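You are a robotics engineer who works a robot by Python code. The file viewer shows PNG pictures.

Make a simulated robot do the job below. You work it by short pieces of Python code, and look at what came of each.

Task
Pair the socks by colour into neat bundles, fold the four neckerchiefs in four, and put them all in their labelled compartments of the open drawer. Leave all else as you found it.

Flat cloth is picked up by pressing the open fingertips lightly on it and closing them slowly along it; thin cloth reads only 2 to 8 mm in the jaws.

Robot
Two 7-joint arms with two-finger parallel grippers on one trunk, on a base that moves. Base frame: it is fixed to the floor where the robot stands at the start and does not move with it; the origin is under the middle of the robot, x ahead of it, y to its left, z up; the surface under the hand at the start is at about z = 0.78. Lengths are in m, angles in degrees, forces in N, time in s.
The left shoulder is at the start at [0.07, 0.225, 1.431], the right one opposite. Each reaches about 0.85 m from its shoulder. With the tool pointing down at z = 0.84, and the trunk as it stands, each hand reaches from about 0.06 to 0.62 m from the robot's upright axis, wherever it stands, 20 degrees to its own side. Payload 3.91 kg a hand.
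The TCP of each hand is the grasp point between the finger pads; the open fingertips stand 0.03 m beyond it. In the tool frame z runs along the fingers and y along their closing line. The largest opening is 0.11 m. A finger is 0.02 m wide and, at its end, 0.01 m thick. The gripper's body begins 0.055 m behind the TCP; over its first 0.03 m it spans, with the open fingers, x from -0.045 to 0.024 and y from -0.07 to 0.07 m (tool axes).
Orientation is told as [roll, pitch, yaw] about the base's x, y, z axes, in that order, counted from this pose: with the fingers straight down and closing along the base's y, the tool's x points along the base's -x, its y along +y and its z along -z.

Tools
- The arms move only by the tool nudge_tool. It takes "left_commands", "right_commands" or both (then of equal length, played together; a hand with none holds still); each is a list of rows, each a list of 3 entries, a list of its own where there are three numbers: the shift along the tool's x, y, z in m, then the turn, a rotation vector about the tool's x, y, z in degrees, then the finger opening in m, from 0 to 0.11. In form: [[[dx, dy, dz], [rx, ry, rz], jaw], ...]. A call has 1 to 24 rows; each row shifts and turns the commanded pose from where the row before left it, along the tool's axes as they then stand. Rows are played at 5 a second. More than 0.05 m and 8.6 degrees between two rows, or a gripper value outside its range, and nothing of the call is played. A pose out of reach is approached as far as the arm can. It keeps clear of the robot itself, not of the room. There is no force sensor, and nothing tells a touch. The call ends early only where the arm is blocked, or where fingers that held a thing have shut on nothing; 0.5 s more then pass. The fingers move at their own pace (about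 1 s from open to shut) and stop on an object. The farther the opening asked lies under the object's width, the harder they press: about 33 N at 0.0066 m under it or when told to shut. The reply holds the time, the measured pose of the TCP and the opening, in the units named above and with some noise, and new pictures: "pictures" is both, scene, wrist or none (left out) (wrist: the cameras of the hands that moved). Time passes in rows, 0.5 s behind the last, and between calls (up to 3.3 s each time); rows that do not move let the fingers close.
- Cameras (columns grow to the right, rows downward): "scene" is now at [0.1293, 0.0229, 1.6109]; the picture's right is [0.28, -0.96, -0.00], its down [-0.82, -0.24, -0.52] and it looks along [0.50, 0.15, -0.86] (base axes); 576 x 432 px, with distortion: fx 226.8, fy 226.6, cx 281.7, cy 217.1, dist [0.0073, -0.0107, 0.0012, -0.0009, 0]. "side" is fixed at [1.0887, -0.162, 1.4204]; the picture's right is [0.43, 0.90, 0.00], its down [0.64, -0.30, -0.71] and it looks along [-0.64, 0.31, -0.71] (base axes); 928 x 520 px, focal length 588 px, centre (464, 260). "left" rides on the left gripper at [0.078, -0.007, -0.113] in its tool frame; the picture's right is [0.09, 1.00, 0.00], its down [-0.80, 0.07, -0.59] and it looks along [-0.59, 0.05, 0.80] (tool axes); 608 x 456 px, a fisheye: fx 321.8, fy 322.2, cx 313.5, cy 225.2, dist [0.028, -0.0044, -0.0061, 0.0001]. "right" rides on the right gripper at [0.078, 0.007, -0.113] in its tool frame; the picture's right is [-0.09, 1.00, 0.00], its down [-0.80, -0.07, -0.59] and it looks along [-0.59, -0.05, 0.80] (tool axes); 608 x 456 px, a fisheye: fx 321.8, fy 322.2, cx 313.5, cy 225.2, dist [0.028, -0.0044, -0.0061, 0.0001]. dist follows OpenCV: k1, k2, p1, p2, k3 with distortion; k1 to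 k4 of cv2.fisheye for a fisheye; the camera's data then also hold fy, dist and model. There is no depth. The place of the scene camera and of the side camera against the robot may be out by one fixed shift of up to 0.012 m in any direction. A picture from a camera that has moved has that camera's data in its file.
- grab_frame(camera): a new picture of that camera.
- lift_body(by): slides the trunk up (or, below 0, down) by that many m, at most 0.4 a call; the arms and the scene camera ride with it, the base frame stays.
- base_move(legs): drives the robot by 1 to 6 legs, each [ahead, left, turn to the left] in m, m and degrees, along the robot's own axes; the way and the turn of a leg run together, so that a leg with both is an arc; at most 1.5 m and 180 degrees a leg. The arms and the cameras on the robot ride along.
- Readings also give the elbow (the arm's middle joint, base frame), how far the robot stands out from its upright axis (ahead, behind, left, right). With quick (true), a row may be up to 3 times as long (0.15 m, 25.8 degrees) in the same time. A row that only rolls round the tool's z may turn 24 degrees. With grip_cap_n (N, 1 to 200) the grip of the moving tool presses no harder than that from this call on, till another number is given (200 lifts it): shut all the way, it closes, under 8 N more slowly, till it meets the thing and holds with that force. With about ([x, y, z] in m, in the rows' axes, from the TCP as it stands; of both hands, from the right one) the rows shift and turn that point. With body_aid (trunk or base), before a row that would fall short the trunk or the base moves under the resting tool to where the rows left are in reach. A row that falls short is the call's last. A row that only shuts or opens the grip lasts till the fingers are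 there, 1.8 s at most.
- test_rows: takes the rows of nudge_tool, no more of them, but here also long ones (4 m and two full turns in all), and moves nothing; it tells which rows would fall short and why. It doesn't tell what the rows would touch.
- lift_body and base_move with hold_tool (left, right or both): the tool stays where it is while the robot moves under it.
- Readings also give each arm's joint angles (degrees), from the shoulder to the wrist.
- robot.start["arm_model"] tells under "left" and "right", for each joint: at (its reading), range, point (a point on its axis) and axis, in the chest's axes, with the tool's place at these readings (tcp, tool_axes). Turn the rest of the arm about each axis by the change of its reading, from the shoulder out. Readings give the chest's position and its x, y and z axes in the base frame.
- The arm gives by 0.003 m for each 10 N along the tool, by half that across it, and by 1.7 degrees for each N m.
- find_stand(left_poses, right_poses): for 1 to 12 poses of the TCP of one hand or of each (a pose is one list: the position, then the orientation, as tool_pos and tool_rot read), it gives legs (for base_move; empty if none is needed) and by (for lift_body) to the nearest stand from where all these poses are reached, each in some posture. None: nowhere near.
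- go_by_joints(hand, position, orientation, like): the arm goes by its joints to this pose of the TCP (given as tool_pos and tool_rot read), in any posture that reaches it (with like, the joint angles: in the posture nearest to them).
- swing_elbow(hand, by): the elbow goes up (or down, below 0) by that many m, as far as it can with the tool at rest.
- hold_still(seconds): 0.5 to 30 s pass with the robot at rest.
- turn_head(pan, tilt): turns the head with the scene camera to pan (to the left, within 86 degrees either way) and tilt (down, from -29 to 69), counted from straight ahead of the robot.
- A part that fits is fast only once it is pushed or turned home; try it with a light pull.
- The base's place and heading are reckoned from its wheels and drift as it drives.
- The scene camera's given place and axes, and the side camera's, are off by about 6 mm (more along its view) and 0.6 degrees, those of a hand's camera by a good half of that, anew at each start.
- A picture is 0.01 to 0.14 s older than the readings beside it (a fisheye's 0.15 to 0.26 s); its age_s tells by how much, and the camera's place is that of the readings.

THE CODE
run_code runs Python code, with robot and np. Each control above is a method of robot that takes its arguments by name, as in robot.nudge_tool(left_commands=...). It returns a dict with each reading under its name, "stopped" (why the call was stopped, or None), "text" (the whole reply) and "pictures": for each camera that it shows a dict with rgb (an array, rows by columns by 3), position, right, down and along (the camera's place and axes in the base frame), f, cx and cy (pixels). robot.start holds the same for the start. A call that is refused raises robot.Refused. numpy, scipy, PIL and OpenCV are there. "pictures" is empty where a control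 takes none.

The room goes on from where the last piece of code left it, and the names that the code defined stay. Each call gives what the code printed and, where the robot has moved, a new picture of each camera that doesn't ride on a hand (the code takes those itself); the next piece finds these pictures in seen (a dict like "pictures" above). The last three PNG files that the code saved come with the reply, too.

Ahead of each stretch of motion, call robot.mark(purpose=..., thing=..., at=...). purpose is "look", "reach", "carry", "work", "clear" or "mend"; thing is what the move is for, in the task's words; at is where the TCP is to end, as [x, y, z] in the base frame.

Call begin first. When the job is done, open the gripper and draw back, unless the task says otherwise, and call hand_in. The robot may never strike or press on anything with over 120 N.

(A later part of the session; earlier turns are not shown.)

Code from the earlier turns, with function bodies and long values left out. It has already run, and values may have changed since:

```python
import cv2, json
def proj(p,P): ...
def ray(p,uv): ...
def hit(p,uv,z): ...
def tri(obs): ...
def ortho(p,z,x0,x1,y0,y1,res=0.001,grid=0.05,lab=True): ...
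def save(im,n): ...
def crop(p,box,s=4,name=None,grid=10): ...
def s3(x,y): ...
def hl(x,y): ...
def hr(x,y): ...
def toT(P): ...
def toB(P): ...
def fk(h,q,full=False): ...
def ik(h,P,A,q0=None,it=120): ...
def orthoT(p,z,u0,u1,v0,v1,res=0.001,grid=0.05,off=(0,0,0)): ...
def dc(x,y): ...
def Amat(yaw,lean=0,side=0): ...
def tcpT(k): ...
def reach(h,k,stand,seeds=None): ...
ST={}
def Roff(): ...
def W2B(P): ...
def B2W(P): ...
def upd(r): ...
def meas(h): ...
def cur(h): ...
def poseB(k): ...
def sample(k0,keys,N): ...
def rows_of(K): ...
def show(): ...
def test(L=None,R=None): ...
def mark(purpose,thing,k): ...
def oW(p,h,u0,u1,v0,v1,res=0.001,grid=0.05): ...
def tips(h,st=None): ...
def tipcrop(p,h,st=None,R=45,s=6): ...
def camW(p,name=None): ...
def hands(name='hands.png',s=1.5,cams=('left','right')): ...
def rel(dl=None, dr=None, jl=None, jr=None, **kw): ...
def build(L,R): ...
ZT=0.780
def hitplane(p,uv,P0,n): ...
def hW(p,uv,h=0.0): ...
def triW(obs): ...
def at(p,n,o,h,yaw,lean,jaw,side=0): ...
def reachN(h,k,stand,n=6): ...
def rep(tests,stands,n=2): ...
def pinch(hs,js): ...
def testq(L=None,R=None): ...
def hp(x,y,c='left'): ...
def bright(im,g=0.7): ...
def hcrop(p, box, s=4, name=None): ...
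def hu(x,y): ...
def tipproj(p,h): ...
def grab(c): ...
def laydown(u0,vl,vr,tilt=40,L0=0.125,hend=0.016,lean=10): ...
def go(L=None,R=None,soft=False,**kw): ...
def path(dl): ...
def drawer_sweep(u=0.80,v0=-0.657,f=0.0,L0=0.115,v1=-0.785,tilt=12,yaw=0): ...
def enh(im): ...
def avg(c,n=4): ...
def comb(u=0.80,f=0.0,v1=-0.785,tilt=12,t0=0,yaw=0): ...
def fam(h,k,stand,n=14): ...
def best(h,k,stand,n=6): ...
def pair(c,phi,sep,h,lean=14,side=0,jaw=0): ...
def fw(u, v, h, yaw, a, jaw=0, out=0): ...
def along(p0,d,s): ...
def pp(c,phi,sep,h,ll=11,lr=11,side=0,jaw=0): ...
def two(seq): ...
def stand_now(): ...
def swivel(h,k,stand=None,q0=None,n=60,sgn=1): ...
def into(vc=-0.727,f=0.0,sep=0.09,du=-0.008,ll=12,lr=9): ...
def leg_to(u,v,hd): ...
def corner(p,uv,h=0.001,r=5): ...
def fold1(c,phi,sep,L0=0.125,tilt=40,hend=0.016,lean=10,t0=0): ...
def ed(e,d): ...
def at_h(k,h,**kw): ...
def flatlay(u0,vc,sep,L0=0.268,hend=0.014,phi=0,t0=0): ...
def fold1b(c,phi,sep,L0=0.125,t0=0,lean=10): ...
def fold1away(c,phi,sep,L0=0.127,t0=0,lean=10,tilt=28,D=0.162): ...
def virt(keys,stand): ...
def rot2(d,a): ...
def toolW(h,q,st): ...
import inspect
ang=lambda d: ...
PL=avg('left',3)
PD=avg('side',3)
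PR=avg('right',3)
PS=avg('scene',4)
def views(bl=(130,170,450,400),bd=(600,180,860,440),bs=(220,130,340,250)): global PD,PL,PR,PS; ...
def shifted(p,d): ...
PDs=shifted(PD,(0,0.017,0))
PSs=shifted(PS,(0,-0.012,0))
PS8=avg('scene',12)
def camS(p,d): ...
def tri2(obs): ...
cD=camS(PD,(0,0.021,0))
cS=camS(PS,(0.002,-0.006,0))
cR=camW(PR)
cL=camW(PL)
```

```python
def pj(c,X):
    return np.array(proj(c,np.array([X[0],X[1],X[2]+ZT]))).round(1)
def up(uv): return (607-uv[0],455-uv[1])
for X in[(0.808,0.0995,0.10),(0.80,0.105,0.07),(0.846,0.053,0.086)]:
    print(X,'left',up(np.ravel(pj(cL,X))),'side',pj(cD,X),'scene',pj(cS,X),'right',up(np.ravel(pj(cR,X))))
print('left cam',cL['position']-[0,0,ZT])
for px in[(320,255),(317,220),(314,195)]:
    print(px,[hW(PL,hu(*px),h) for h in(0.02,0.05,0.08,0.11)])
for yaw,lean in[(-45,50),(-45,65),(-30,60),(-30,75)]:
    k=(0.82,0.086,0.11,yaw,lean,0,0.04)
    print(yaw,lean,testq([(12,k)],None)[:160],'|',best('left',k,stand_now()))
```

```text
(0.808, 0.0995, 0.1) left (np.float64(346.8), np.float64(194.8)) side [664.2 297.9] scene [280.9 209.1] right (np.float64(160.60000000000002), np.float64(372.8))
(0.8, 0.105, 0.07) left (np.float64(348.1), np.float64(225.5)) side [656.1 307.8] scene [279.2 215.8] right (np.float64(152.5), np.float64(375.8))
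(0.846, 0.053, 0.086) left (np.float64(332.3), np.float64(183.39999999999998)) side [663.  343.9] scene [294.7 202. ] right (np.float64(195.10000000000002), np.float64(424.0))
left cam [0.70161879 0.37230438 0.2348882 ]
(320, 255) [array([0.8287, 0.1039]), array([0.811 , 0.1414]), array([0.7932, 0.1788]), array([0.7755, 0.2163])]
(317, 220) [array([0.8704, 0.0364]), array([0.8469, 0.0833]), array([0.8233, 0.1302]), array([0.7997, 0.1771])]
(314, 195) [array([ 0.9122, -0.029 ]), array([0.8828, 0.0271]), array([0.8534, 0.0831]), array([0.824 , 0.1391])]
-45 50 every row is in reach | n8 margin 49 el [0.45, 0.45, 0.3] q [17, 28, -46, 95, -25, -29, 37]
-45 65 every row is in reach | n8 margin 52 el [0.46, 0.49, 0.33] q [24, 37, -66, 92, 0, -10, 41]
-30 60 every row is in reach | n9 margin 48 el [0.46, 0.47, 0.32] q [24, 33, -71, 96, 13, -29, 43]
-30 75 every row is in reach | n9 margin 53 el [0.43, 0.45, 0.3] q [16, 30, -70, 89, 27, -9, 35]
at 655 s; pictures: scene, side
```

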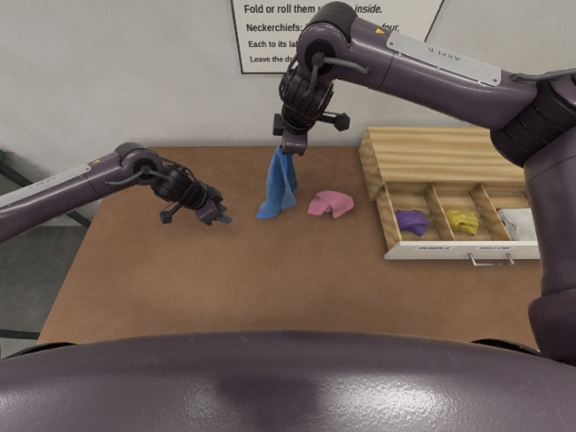

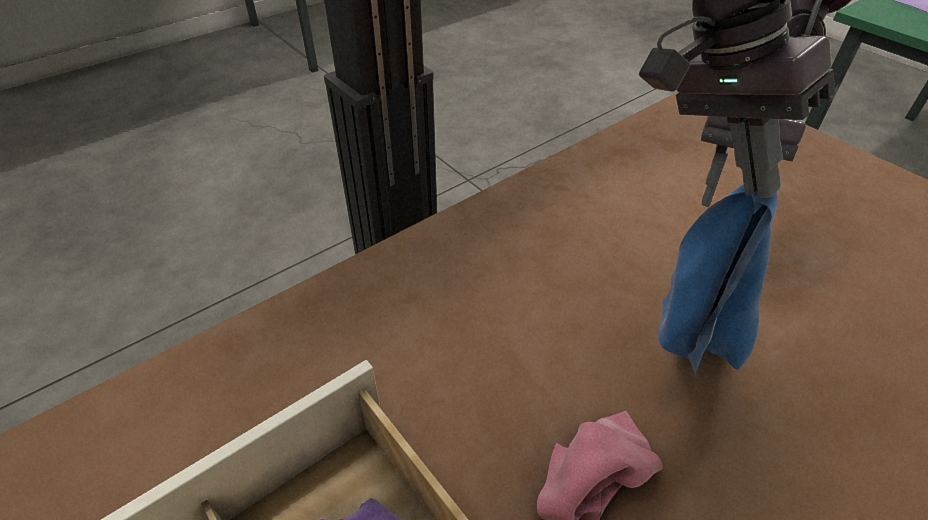

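```python
yaw=-53; e=np.array([np.cos(np.radians(yaw)),np.sin(np.radians(yaw))])
T=np.array([0.808,0.099])
kG=(*(T+0.02*e),0.112,yaw,60,0,0.036)
k0=(*(T-0.025*e),0.118,yaw,60,0,0.036)
L=[(5,(0.766,0.195,0.128,-57,45,0,0.036)),(10,k0)]
print(testq(L+[(14,kG)],None))
mark('reach','blue neckerchief',kG)
go(L,None); show()
views(bl=(160,170,440,400),bd=(560,180,820,440))
save(enh(hcrop(PR,(60,230,330,455),4)),'cc.png')
```

```text
every row is in reach
   left off [-1.2 -0.2  0.1] [-0.6  0.1  0.3] w 0.0342
left uvh [0.7917 0.1188 0.1181] ypr [-53.6  60.1   0.3] w 0.0342 q [37.1, 47.9, -79.6, 98.9, -4.1, -6.2, 50.2]
right uvh [0.8645 0.0848 0.3095] ypr [ 92.    8.1 -23.9] w 0.002 q [90.2, 23.1, -84.8, 90.7, -78.0, -18.7, 65.3]
t 657.9 base [0.283 0.094] 0.7 chest z 1.3333 stopped None
at 658 s; pictures: scene, side, ca.png, cb.png, cc.png
```

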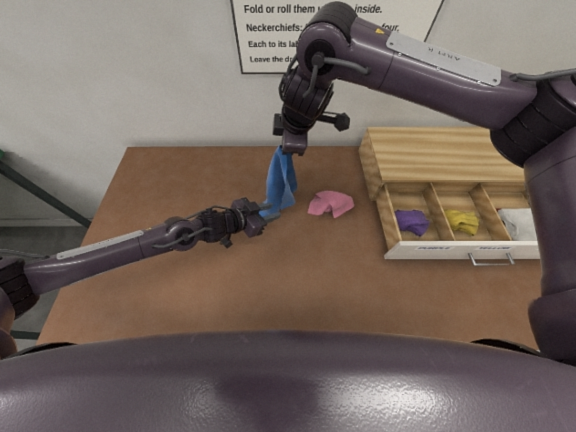

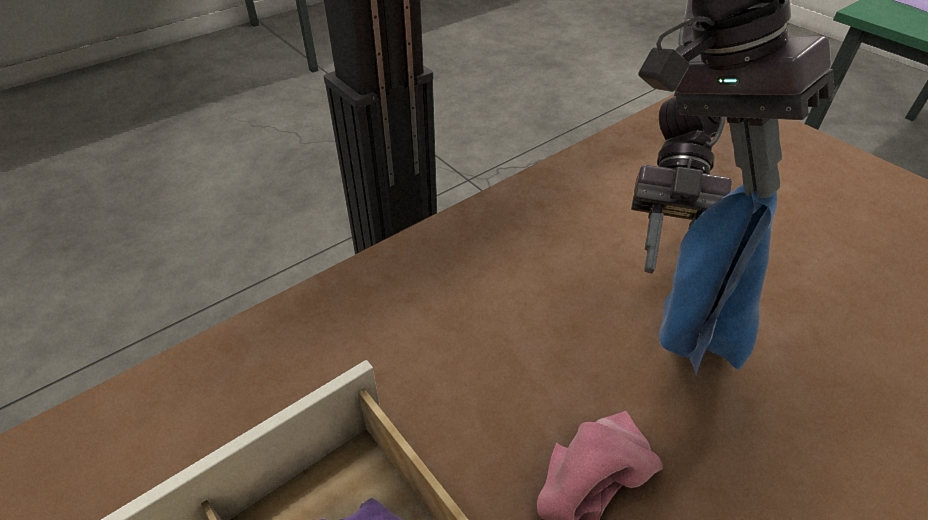

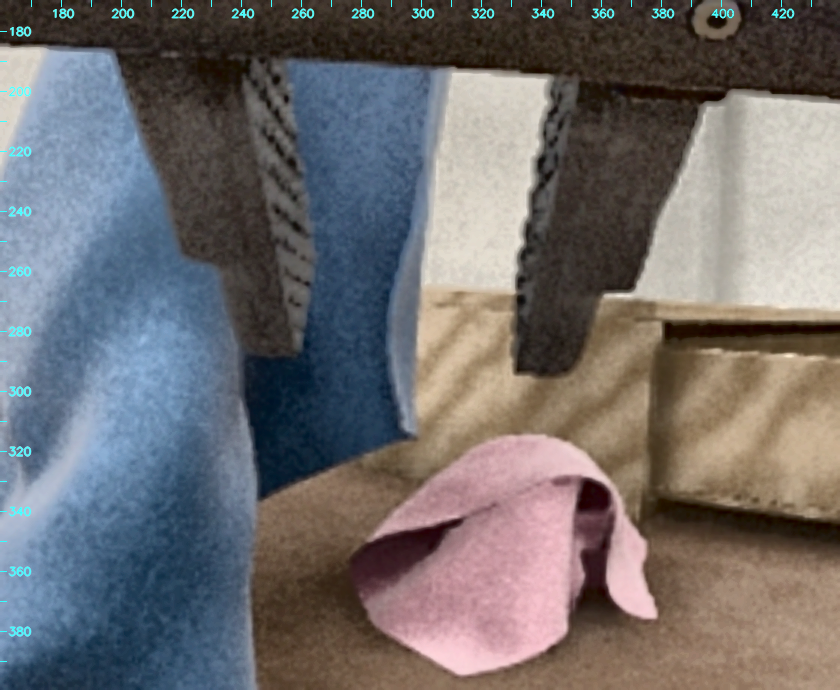

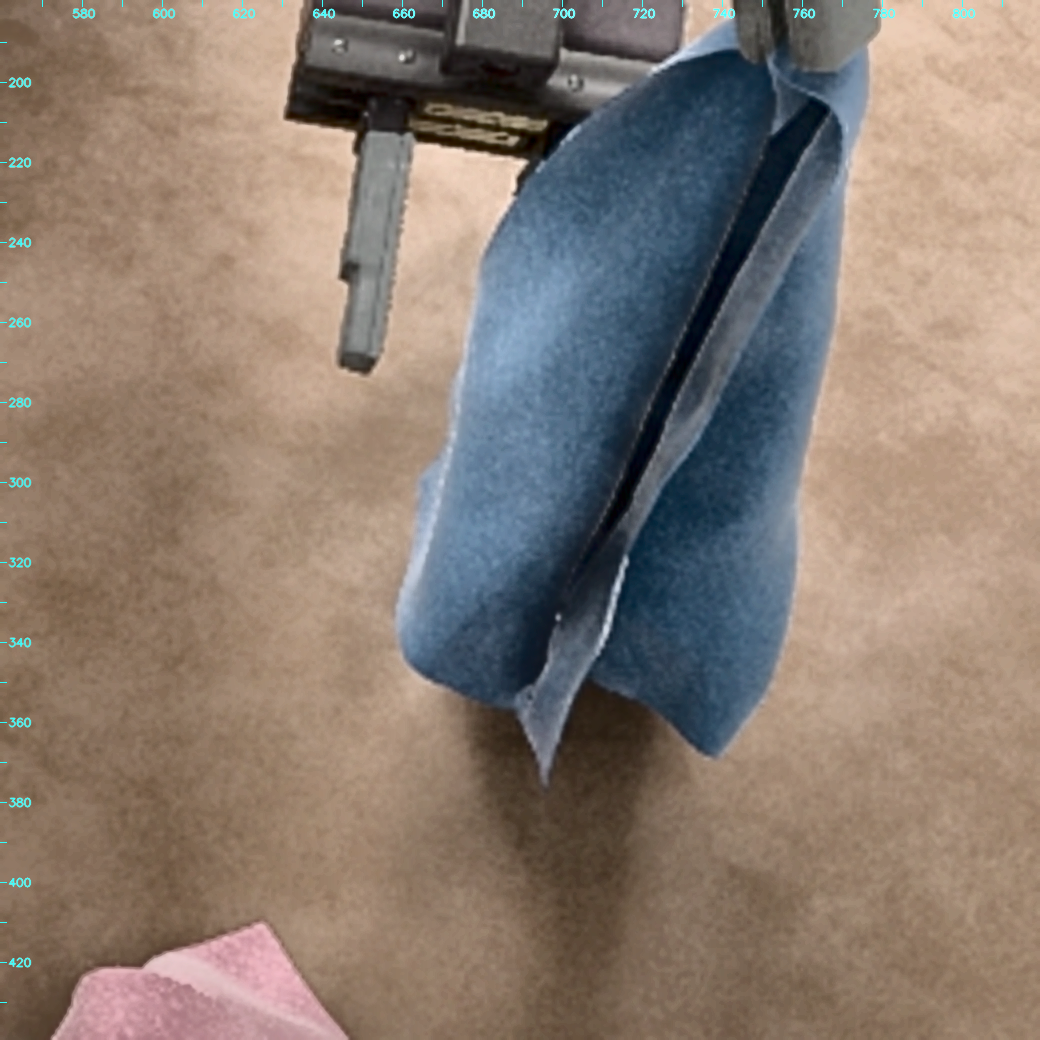

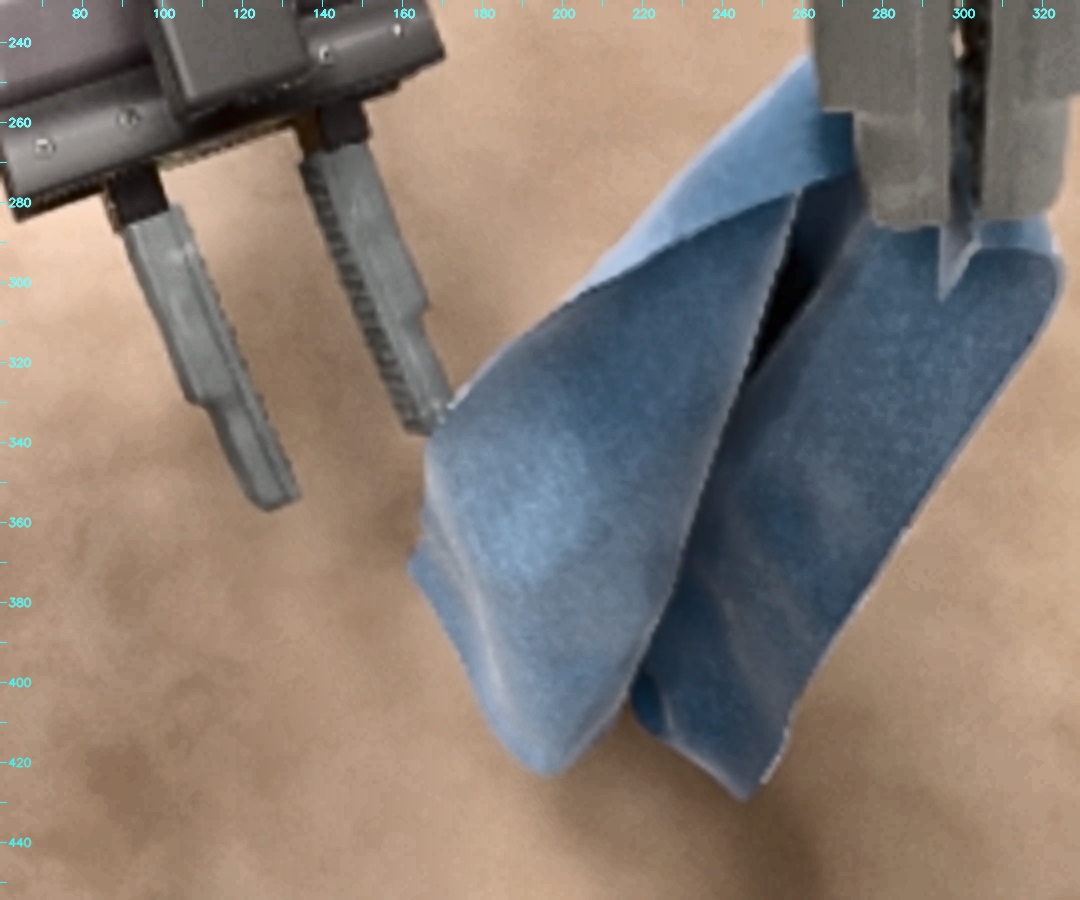

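```python
X,er=triW([(PL,hu(296.5,315)),(PR,hu(162,371))]); print(X,er)
print('bend',triW([(PL,hu(250,333)),(PR,hu(197,423))]))
assert np.linalg.norm(X-[0.808,0.099,0.10])<0.015
kG=(*(X[:2]+0.021*e),X[2]+0.010,yaw,60,0,0.036)
print(kG)
mark('reach','blue neckerchief',kG)
go([(5,kG)],None); show()
views(bl=(160,170,440,400),bd=(560,180,820,440))
save(enh(hcrop(PR,(60,230,330,455),4)),'cc.png')
```

```text
[0.8068 0.101  0.0958] [0.003, 0.003]
bend (array([0.8593, 0.0665, 0.0664]), [0.0119, 0.0119])
(np.float64(0.8194381154861929), np.float64(0.08422865428900686), np.float64(0.10579999999999999), -53, 60, 0, 0.036)
   left off [ 0.7 -0.2 -0.2] [0.1 0.1 0.1] w 0.0342
left uvh [0.8201 0.084  0.1056] ypr [-52.9  60.1   0.1] w 0.0342 q [38.6, 39.2, -79.1, 90.6, -5.4, -7.0, 50.0]
right uvh [0.8646 0.0846 0.3094] ypr [ 92.    8.1 -23.9] w 0.002 q [90.2, 23.1, -84.8, 90.7, -78.0, -18.7, 65.3]
t 659.3 base [0.283 0.094] 0.7 chest z 1.3333 stopped None
at 659 s; pictures: scene, side, ca.png, cb.png, cc.png
```

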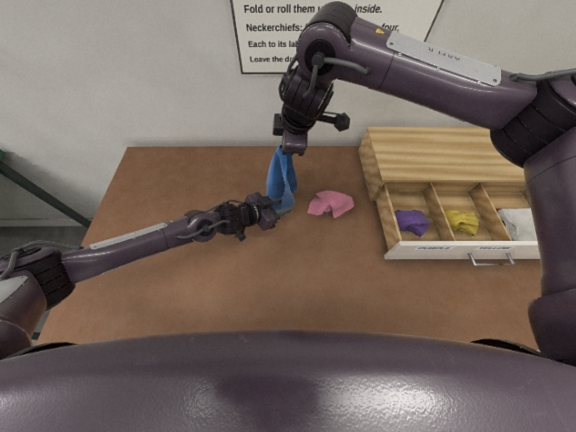

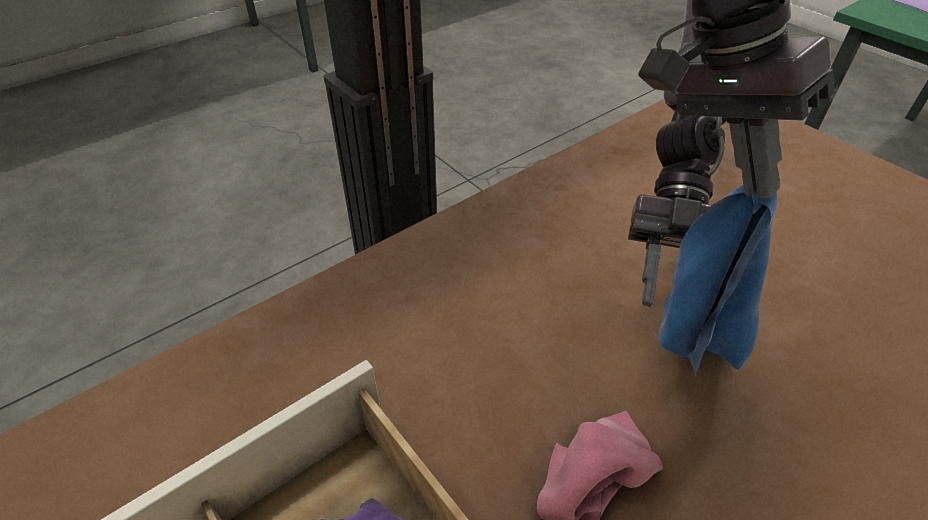

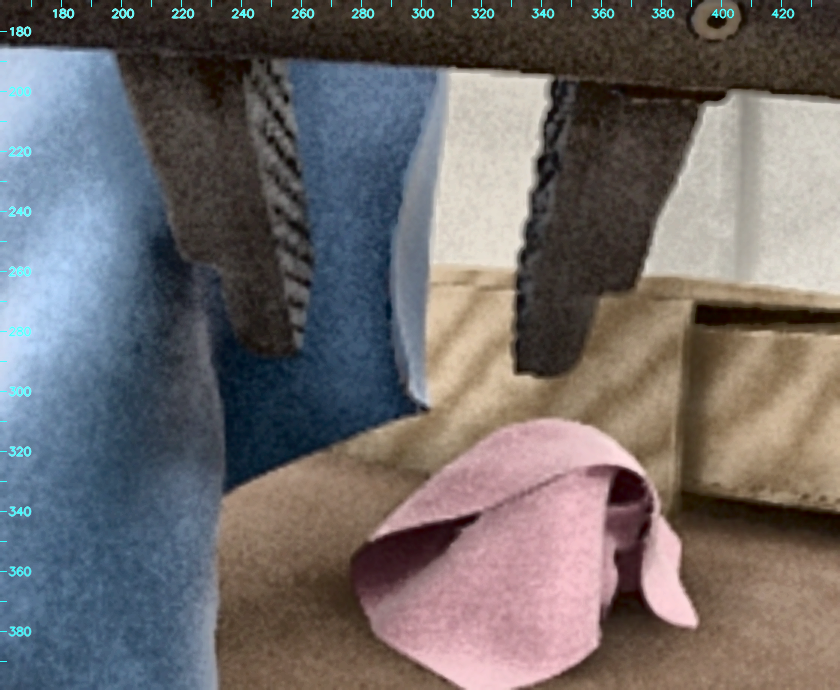

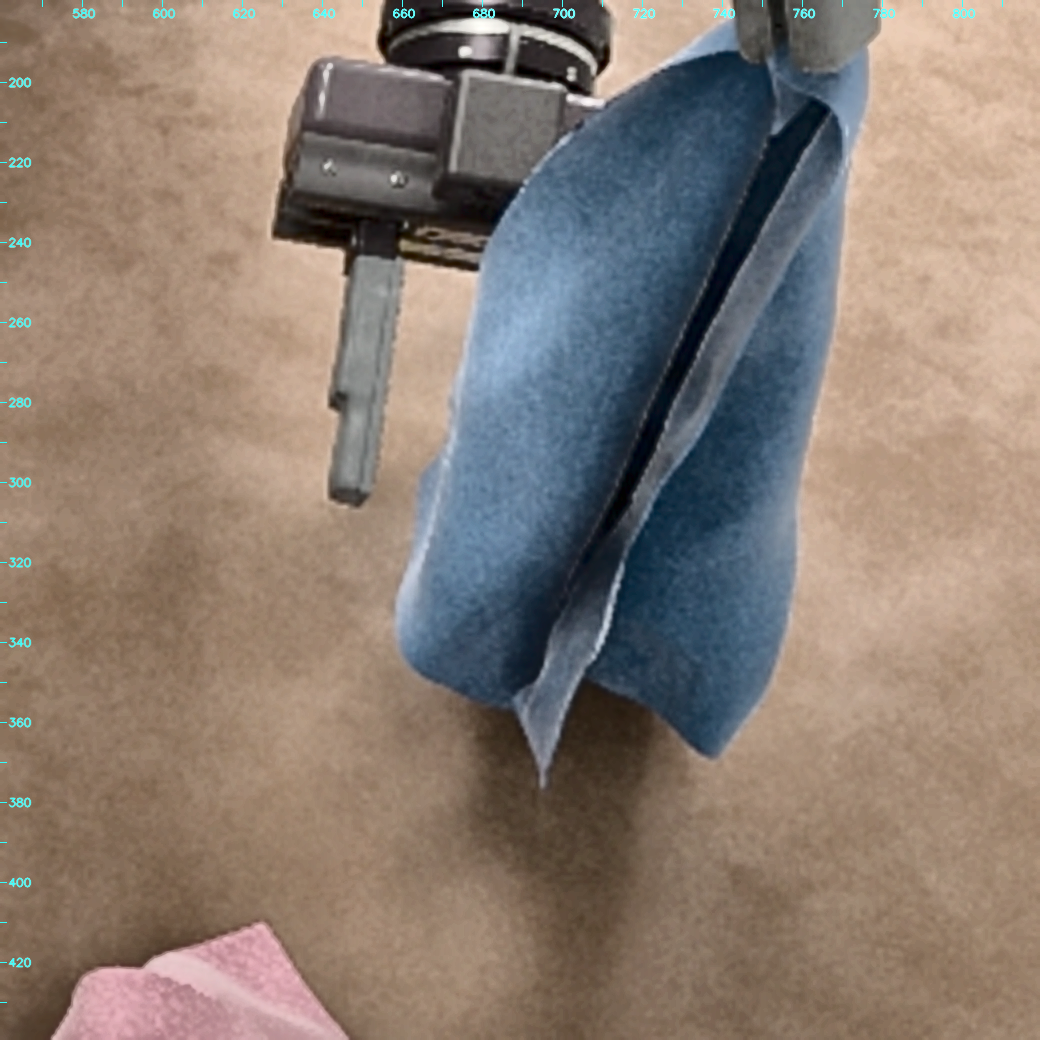

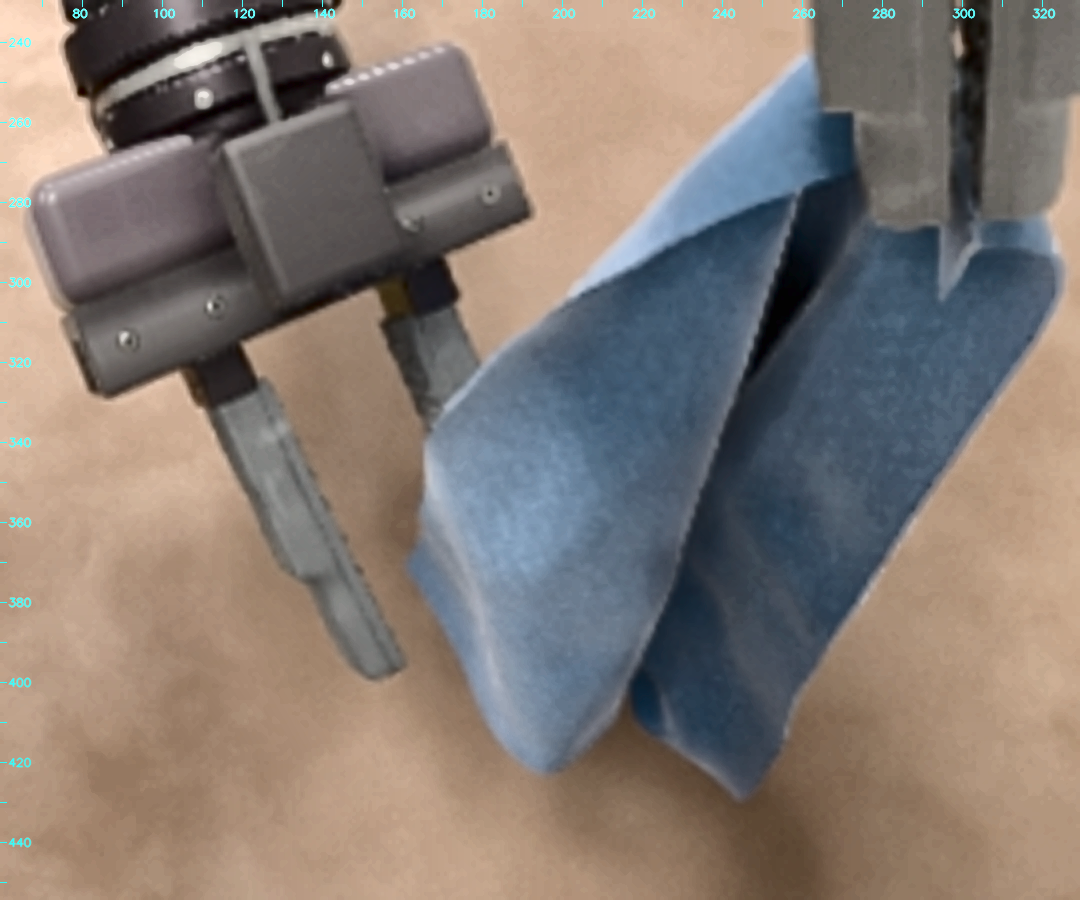

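```python
pinch('l',[0.02,0])
assert ST['left_width']>0.0004, 'nothing held'
vc=0.165
kl,kr=pp((0.865,vc),0,0.232,0.305,-2,10,side=34)
print(kl,kr)
L=[(5,(0.80,0.145,0.125,-60,48,6,0)),(10,(0.805,0.21,0.17,-70,31,15,0)),(15,(0.835,0.262,0.235,-80,14,25,0)),(20,kl)]
R=[(10,(0.865,0.068,0.309,91,9,-29,0)),(20,kr)]
print(testq(L,R))
mark('work','blue neckerchief',kl)
go(L,R); show()
views(bl=(100,170,500,455),bd=(600,80,900,440),bs=(200,120,330,240))
```

```text
pinch 0.0017 0.002 1.2
(np.float64(0.865), np.float64(0.281), 0.305, -90, -2, 34, 0) (np.float64(0.865), np.float64(0.049), 0.305, 90, 10, -34, 0)
every row is in reach
   left off [ 0.4 -0.3  0.9] [ 0.1 -0.2 -0.1] w 0.0017
   right off [ 0.5 -0.1 -0.5] [ 0.2 -0.2 -0.2] w 0.002
left uvh [0.8654 0.2807 0.3059] ypr [-89.9  -2.2  33.9] w 0.0017 q [88.2, 46.7, -86.1, 107.3, -75.7, -30.5, 54.5]
right uvh [0.8655 0.0489 0.3045] ypr [ 90.2   9.8 -34.2] w 0.002 q [93.8, 32.8, -94.1, 104.3, -66.8, -27.3, 70.5]
t 664.9 base [0.283 0.094] 0.7 chest z 1.3334 stopped None
at 666 s; pictures: scene, side, ca.png, cb.png, cc.png
```

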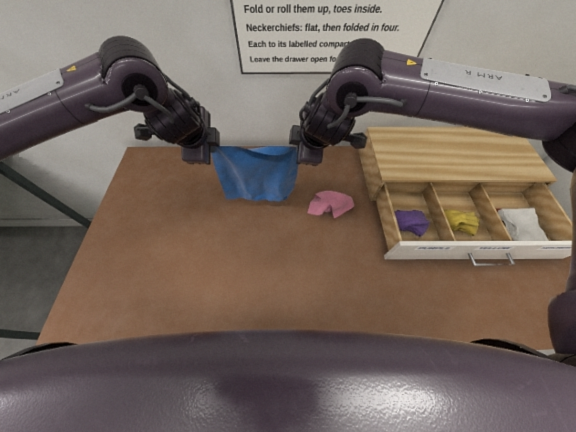

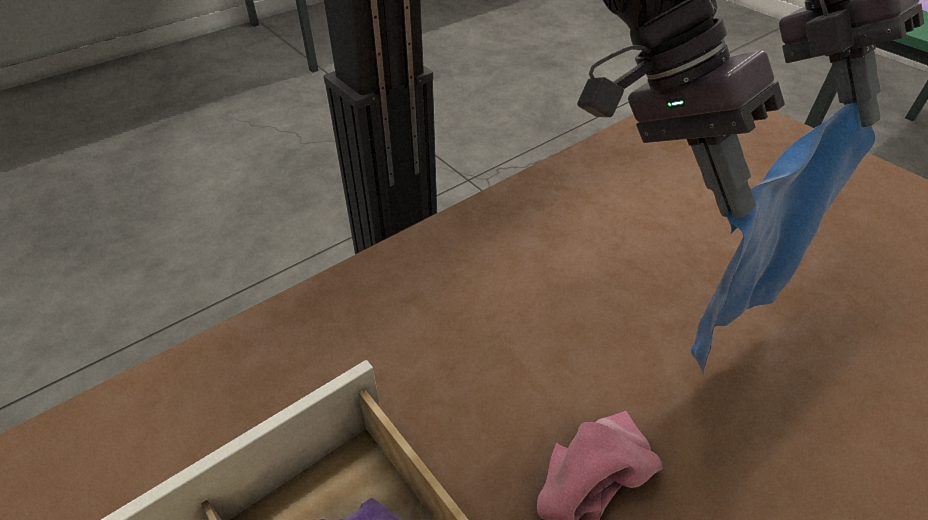

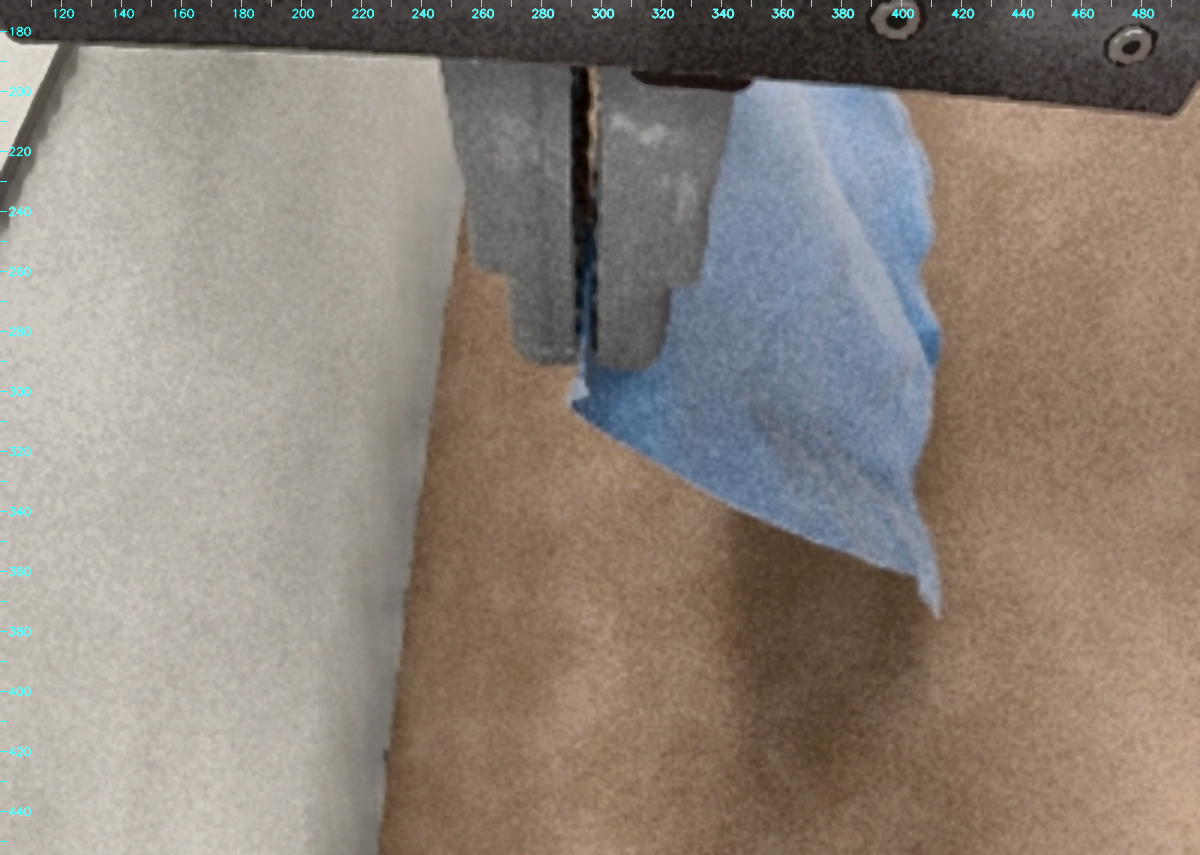

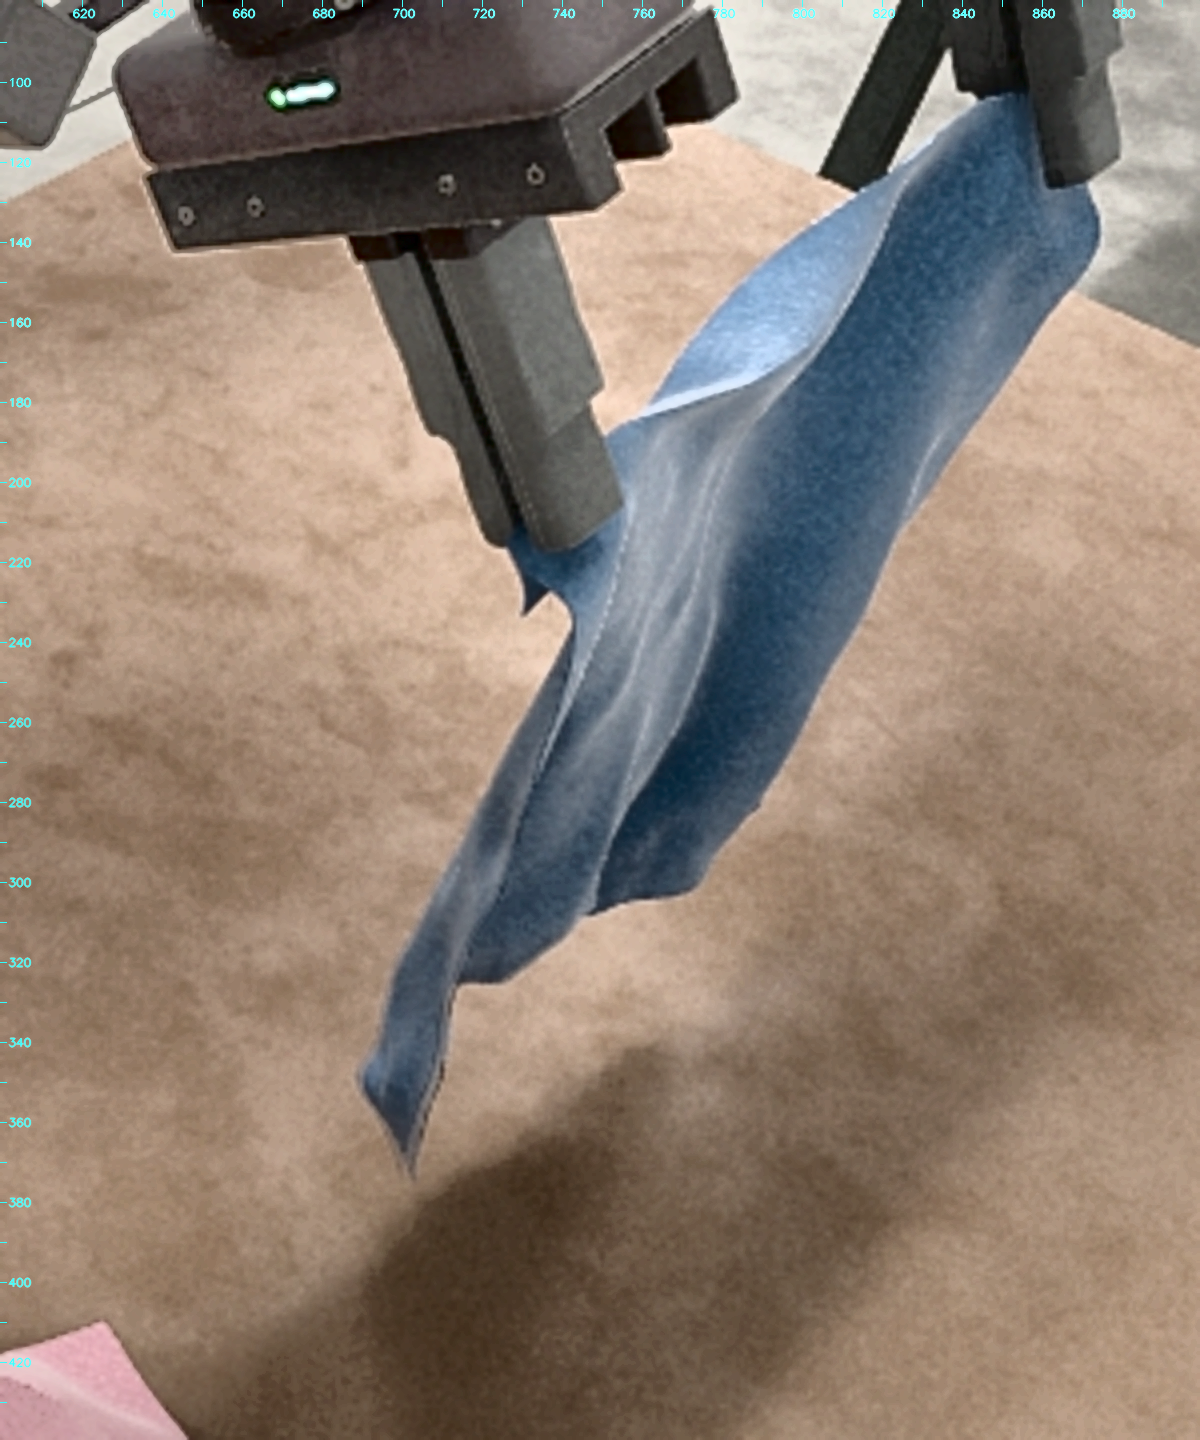

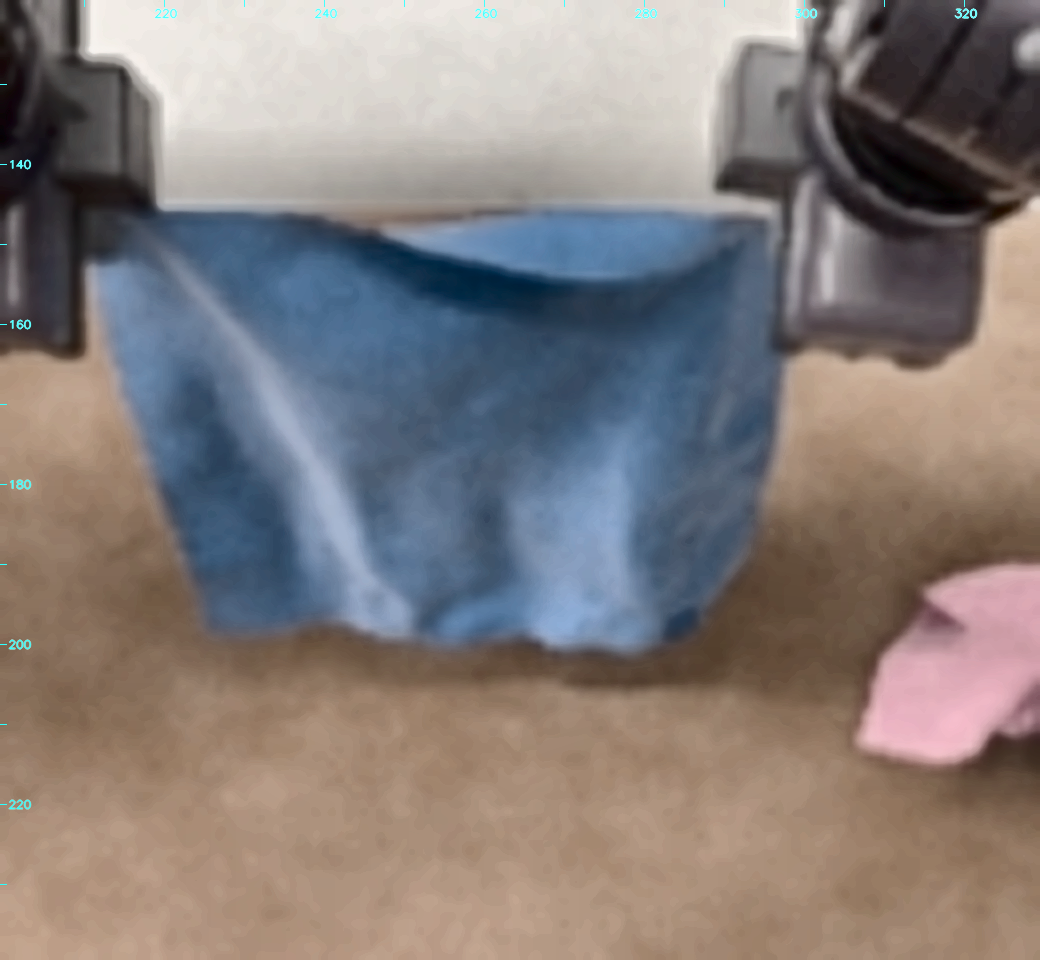

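```python
def flatlay2(u0,vc,sep,L0=0.26,hend=0.013,ll=0,lr=10,phi=0,t0=0):
    e=np.array([np.cos(np.radians(phi)),np.sin(np.radians(phi))])
    prof=[(3,0.004,L0+0.010,33,-0.004),(6,0.033,L0-0.020,32,0),(11,0.10,L0-0.088,31,0),(16,0.17,L0-0.158,34,0),(20,0.225,0.048,39,0),(24,0.272,hend,43,0)]
    return [(t0+t,pp(np.array([u0,vc])-e*d,phi,sep+ds,h,ll,lr,side=sd)) for t,d,h,sd,ds in prof]
seq=flatlay2(0.868,vc,0.244,ll=2)
L,R=two(seq)
print(testq(L,R))
```

```text
every row is in reach
at 666 s; pictures: scene, side
```

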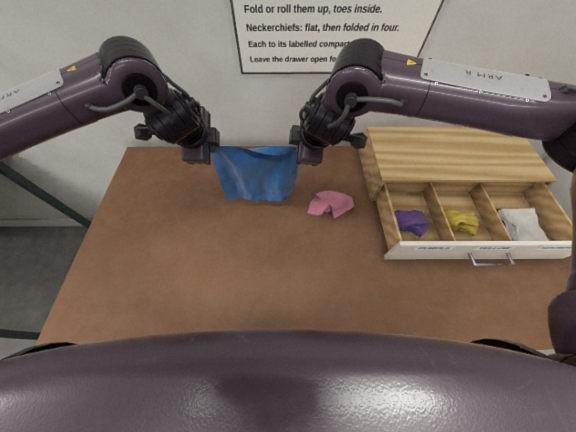

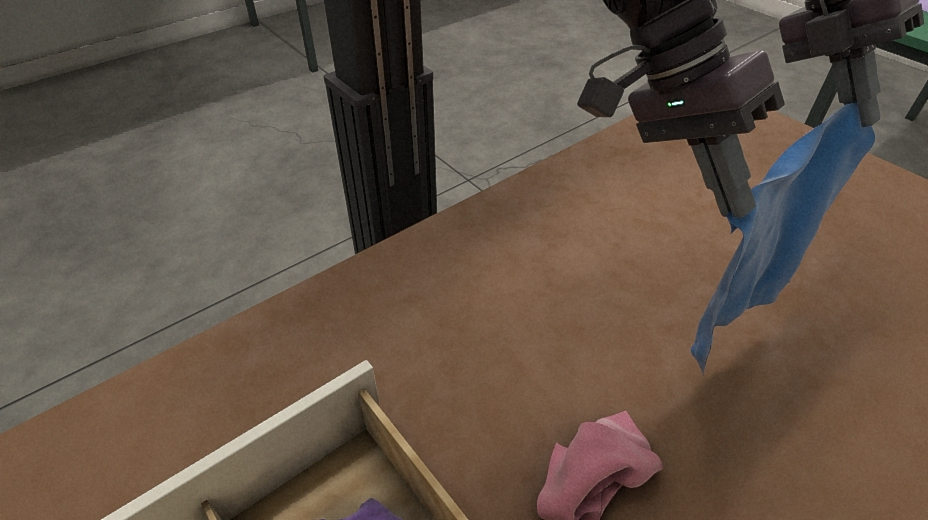

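```python
mark('work','blue neckerchief',seq[-1][1][1])
go(L,R); show()
def tops(u0=0.52,u1=0.92,v0=-0.05,v1=0.38,h=0.002,res=0.0005):
    global PL,PD,PR,PS
    PL=avg('left',3); PD=avg('side',4); PR=avg('right',3); PS=avg('scene',6)
    A=ortho(camS(PD,DS),ZT+h,u0,u1,v0,v1,res,0.05); B=ortho(camS(PS,SS),ZT+h,u0,u1,v0,v1,res,0.05)
    save(enh(bright(A)),'ca.png'); save(enh(bright(B)),'cb.png')
    im=np.hstack([PL['rgb'][::-1,::-1][170:],PR['rgb'][::-1,::-1][170:]]); save(bright(cv2.resize(im,None,fx=1.5,fy=1.5,interpolation=cv2.INTER_CUBIC)),'cc.png')
DS=(0,0.021,0); SS=(0.002,-0.006,0)
tops()
```

```text
left off [ 0.1 -0.1 -0.6] [-0.2  0.1  0. ] w 0.0017
   right off [-0.5  1.3  0.3] [-0.3 -0.2  0. ] w 0.002
left uvh [0.5961 0.2869 0.0124] ypr [-90.2   2.1  43. ] w 0.0017 q [32.6, 52.2, -123.0, 110.8, 60.7, -47.6, -29.3]
right uvh [0.5955 0.0443 0.0133] ypr [ 89.7   9.8 -43. ] w 0.002 q [51.0, 19.0, -146.9, 103.6, 67.3, -71.9, -5.7]
t 671.6 base [0.283 0.093] 0.7 chest z 1.3325 stopped None
at 672 s; pictures: scene, side, ca.png, cb.png, cc.png
```

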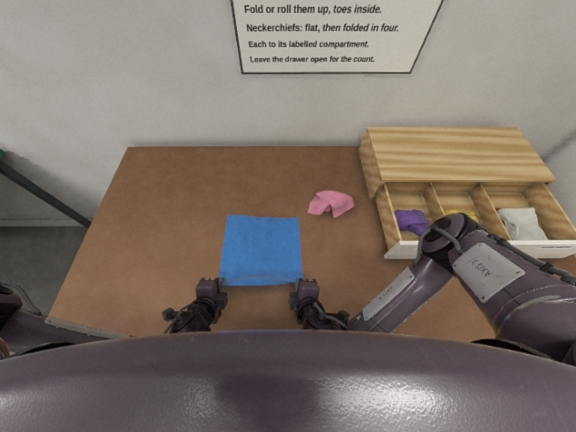

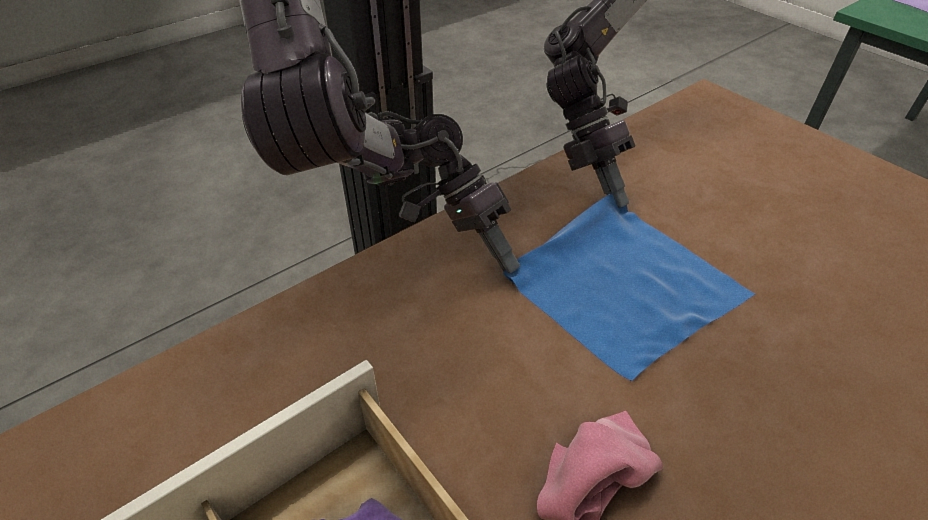

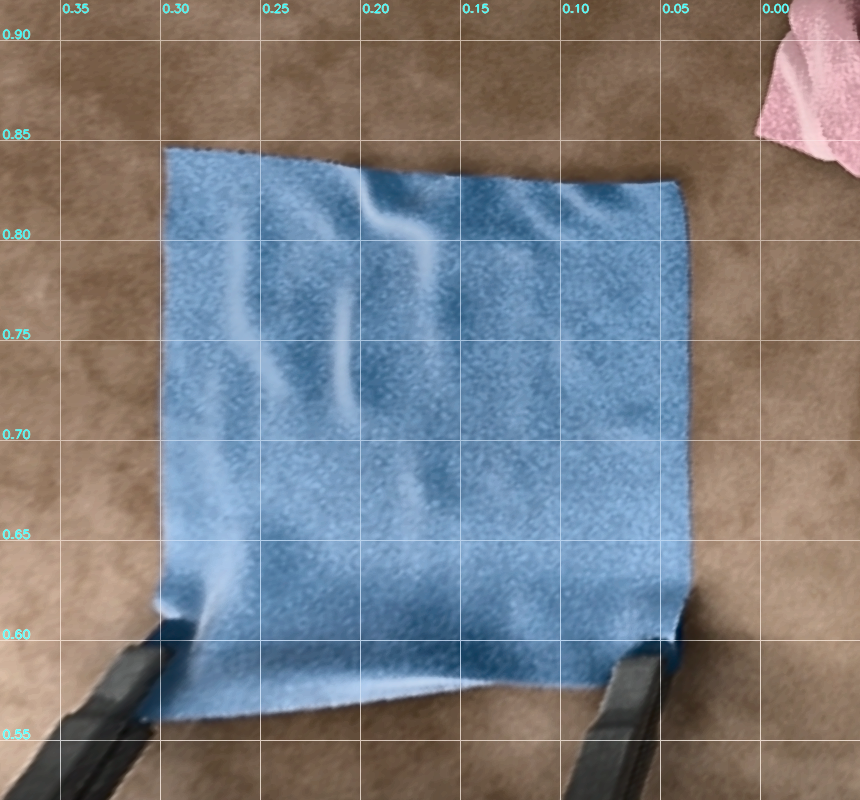

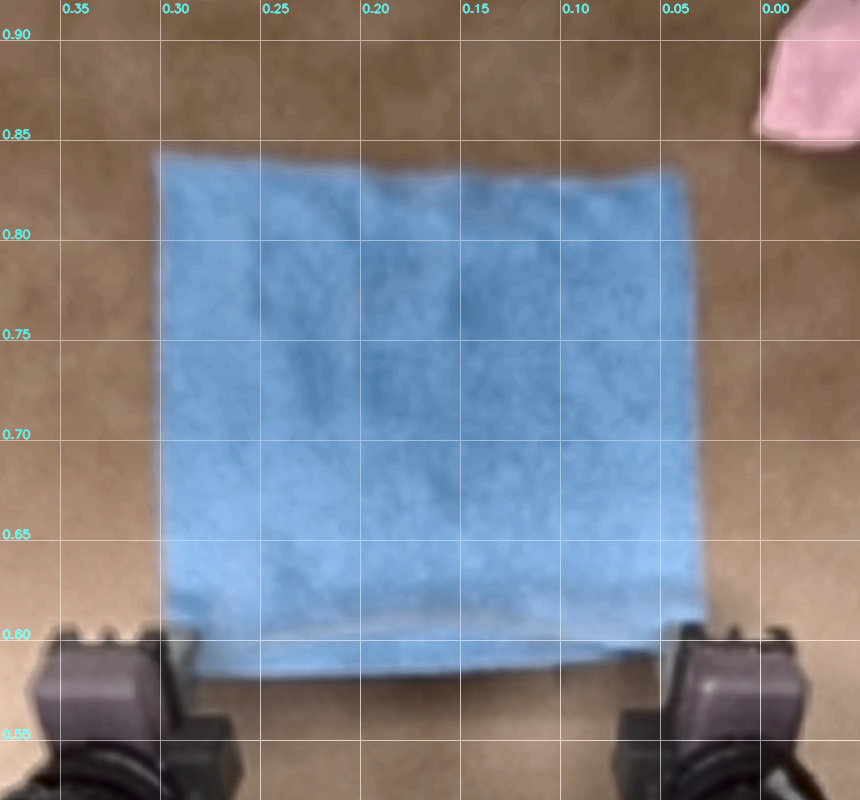

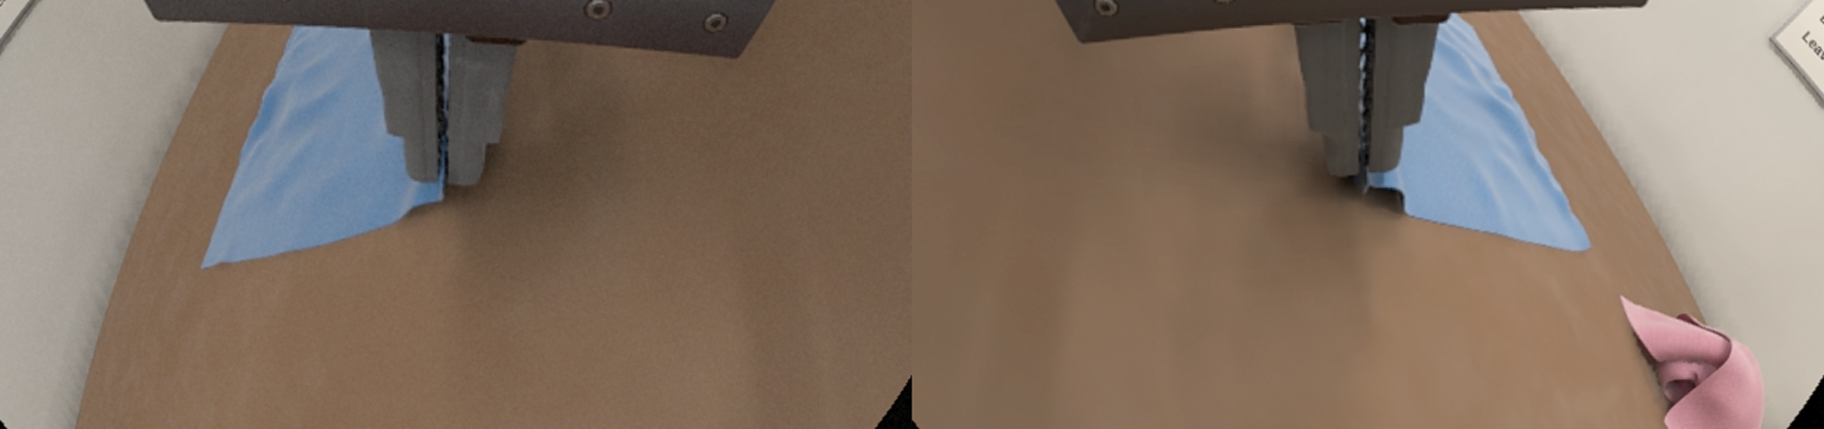

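```python
seq=[(1,pp((0.596,vc),0,0.244,0.015,2,10,side=43,jaw=0.018)),(3,pp((0.595,vc),0,0.244,0.0155,2,10,side=43,jaw=0.018)),
     (6,pp((0.568,vc),0,0.25,0.028,3,10,side=42,jaw=0.02)),(9,pp((0.575,vc),0,0.246,0.062,5,10,side=33,jaw=0.03)),
     (14,pp((0.645,vc+0.002),0,0.225,0.068,8,10,side=14,jaw=0.04)),(19,pp((0.703,vc+0.002),1,0.20,0.035,10,10,side=0,jaw=0.04))]
L,R=two(seq); print(testq(L,R))
mark('clear','blue neckerchief',seq[2][1][1])
go(*two(seq[:3]))
mark('reach','blue neckerchief',seq[-1][1][1])
go(*two([(t-6,k) for t,k in seq[3:]])); show()
tops()
```

```text
every row is in reach
   left off [-0.2  0.9 -0.1] [ 0.3 -0.3  0.3] w 0.0207
   right off [ 0.1  0.3 -0.1] [-0.   0.2  0. ] w 0.0209
   left off [-0.4 -1.3 -0.4] [-0.3  0.4 -0.2] w 0.0407
   right off [-0.9  0.6  0.5] [-0.1  0.  -0.1] w 0.0409
left uvh [0.7009 0.2657 0.0346] ypr [-89.3  10.4  -0.2] w 0.0407 q [57.6, 46.4, -90.2, 93.7, -59.2, -15.4, 40.0]
right uvh [0.7039 0.0676 0.0355] ypr [90.9 10.  -0.1] w 0.0409 q [27.3, 16.4, -43.7, 81.3, -82.2, -52.1, 31.2]
t 676.5 base [0.283 0.093] 0.7 chest z 1.3323 stopped None
at 677 s; pictures: scene, side, ca.png, cb.png, cc.png
```

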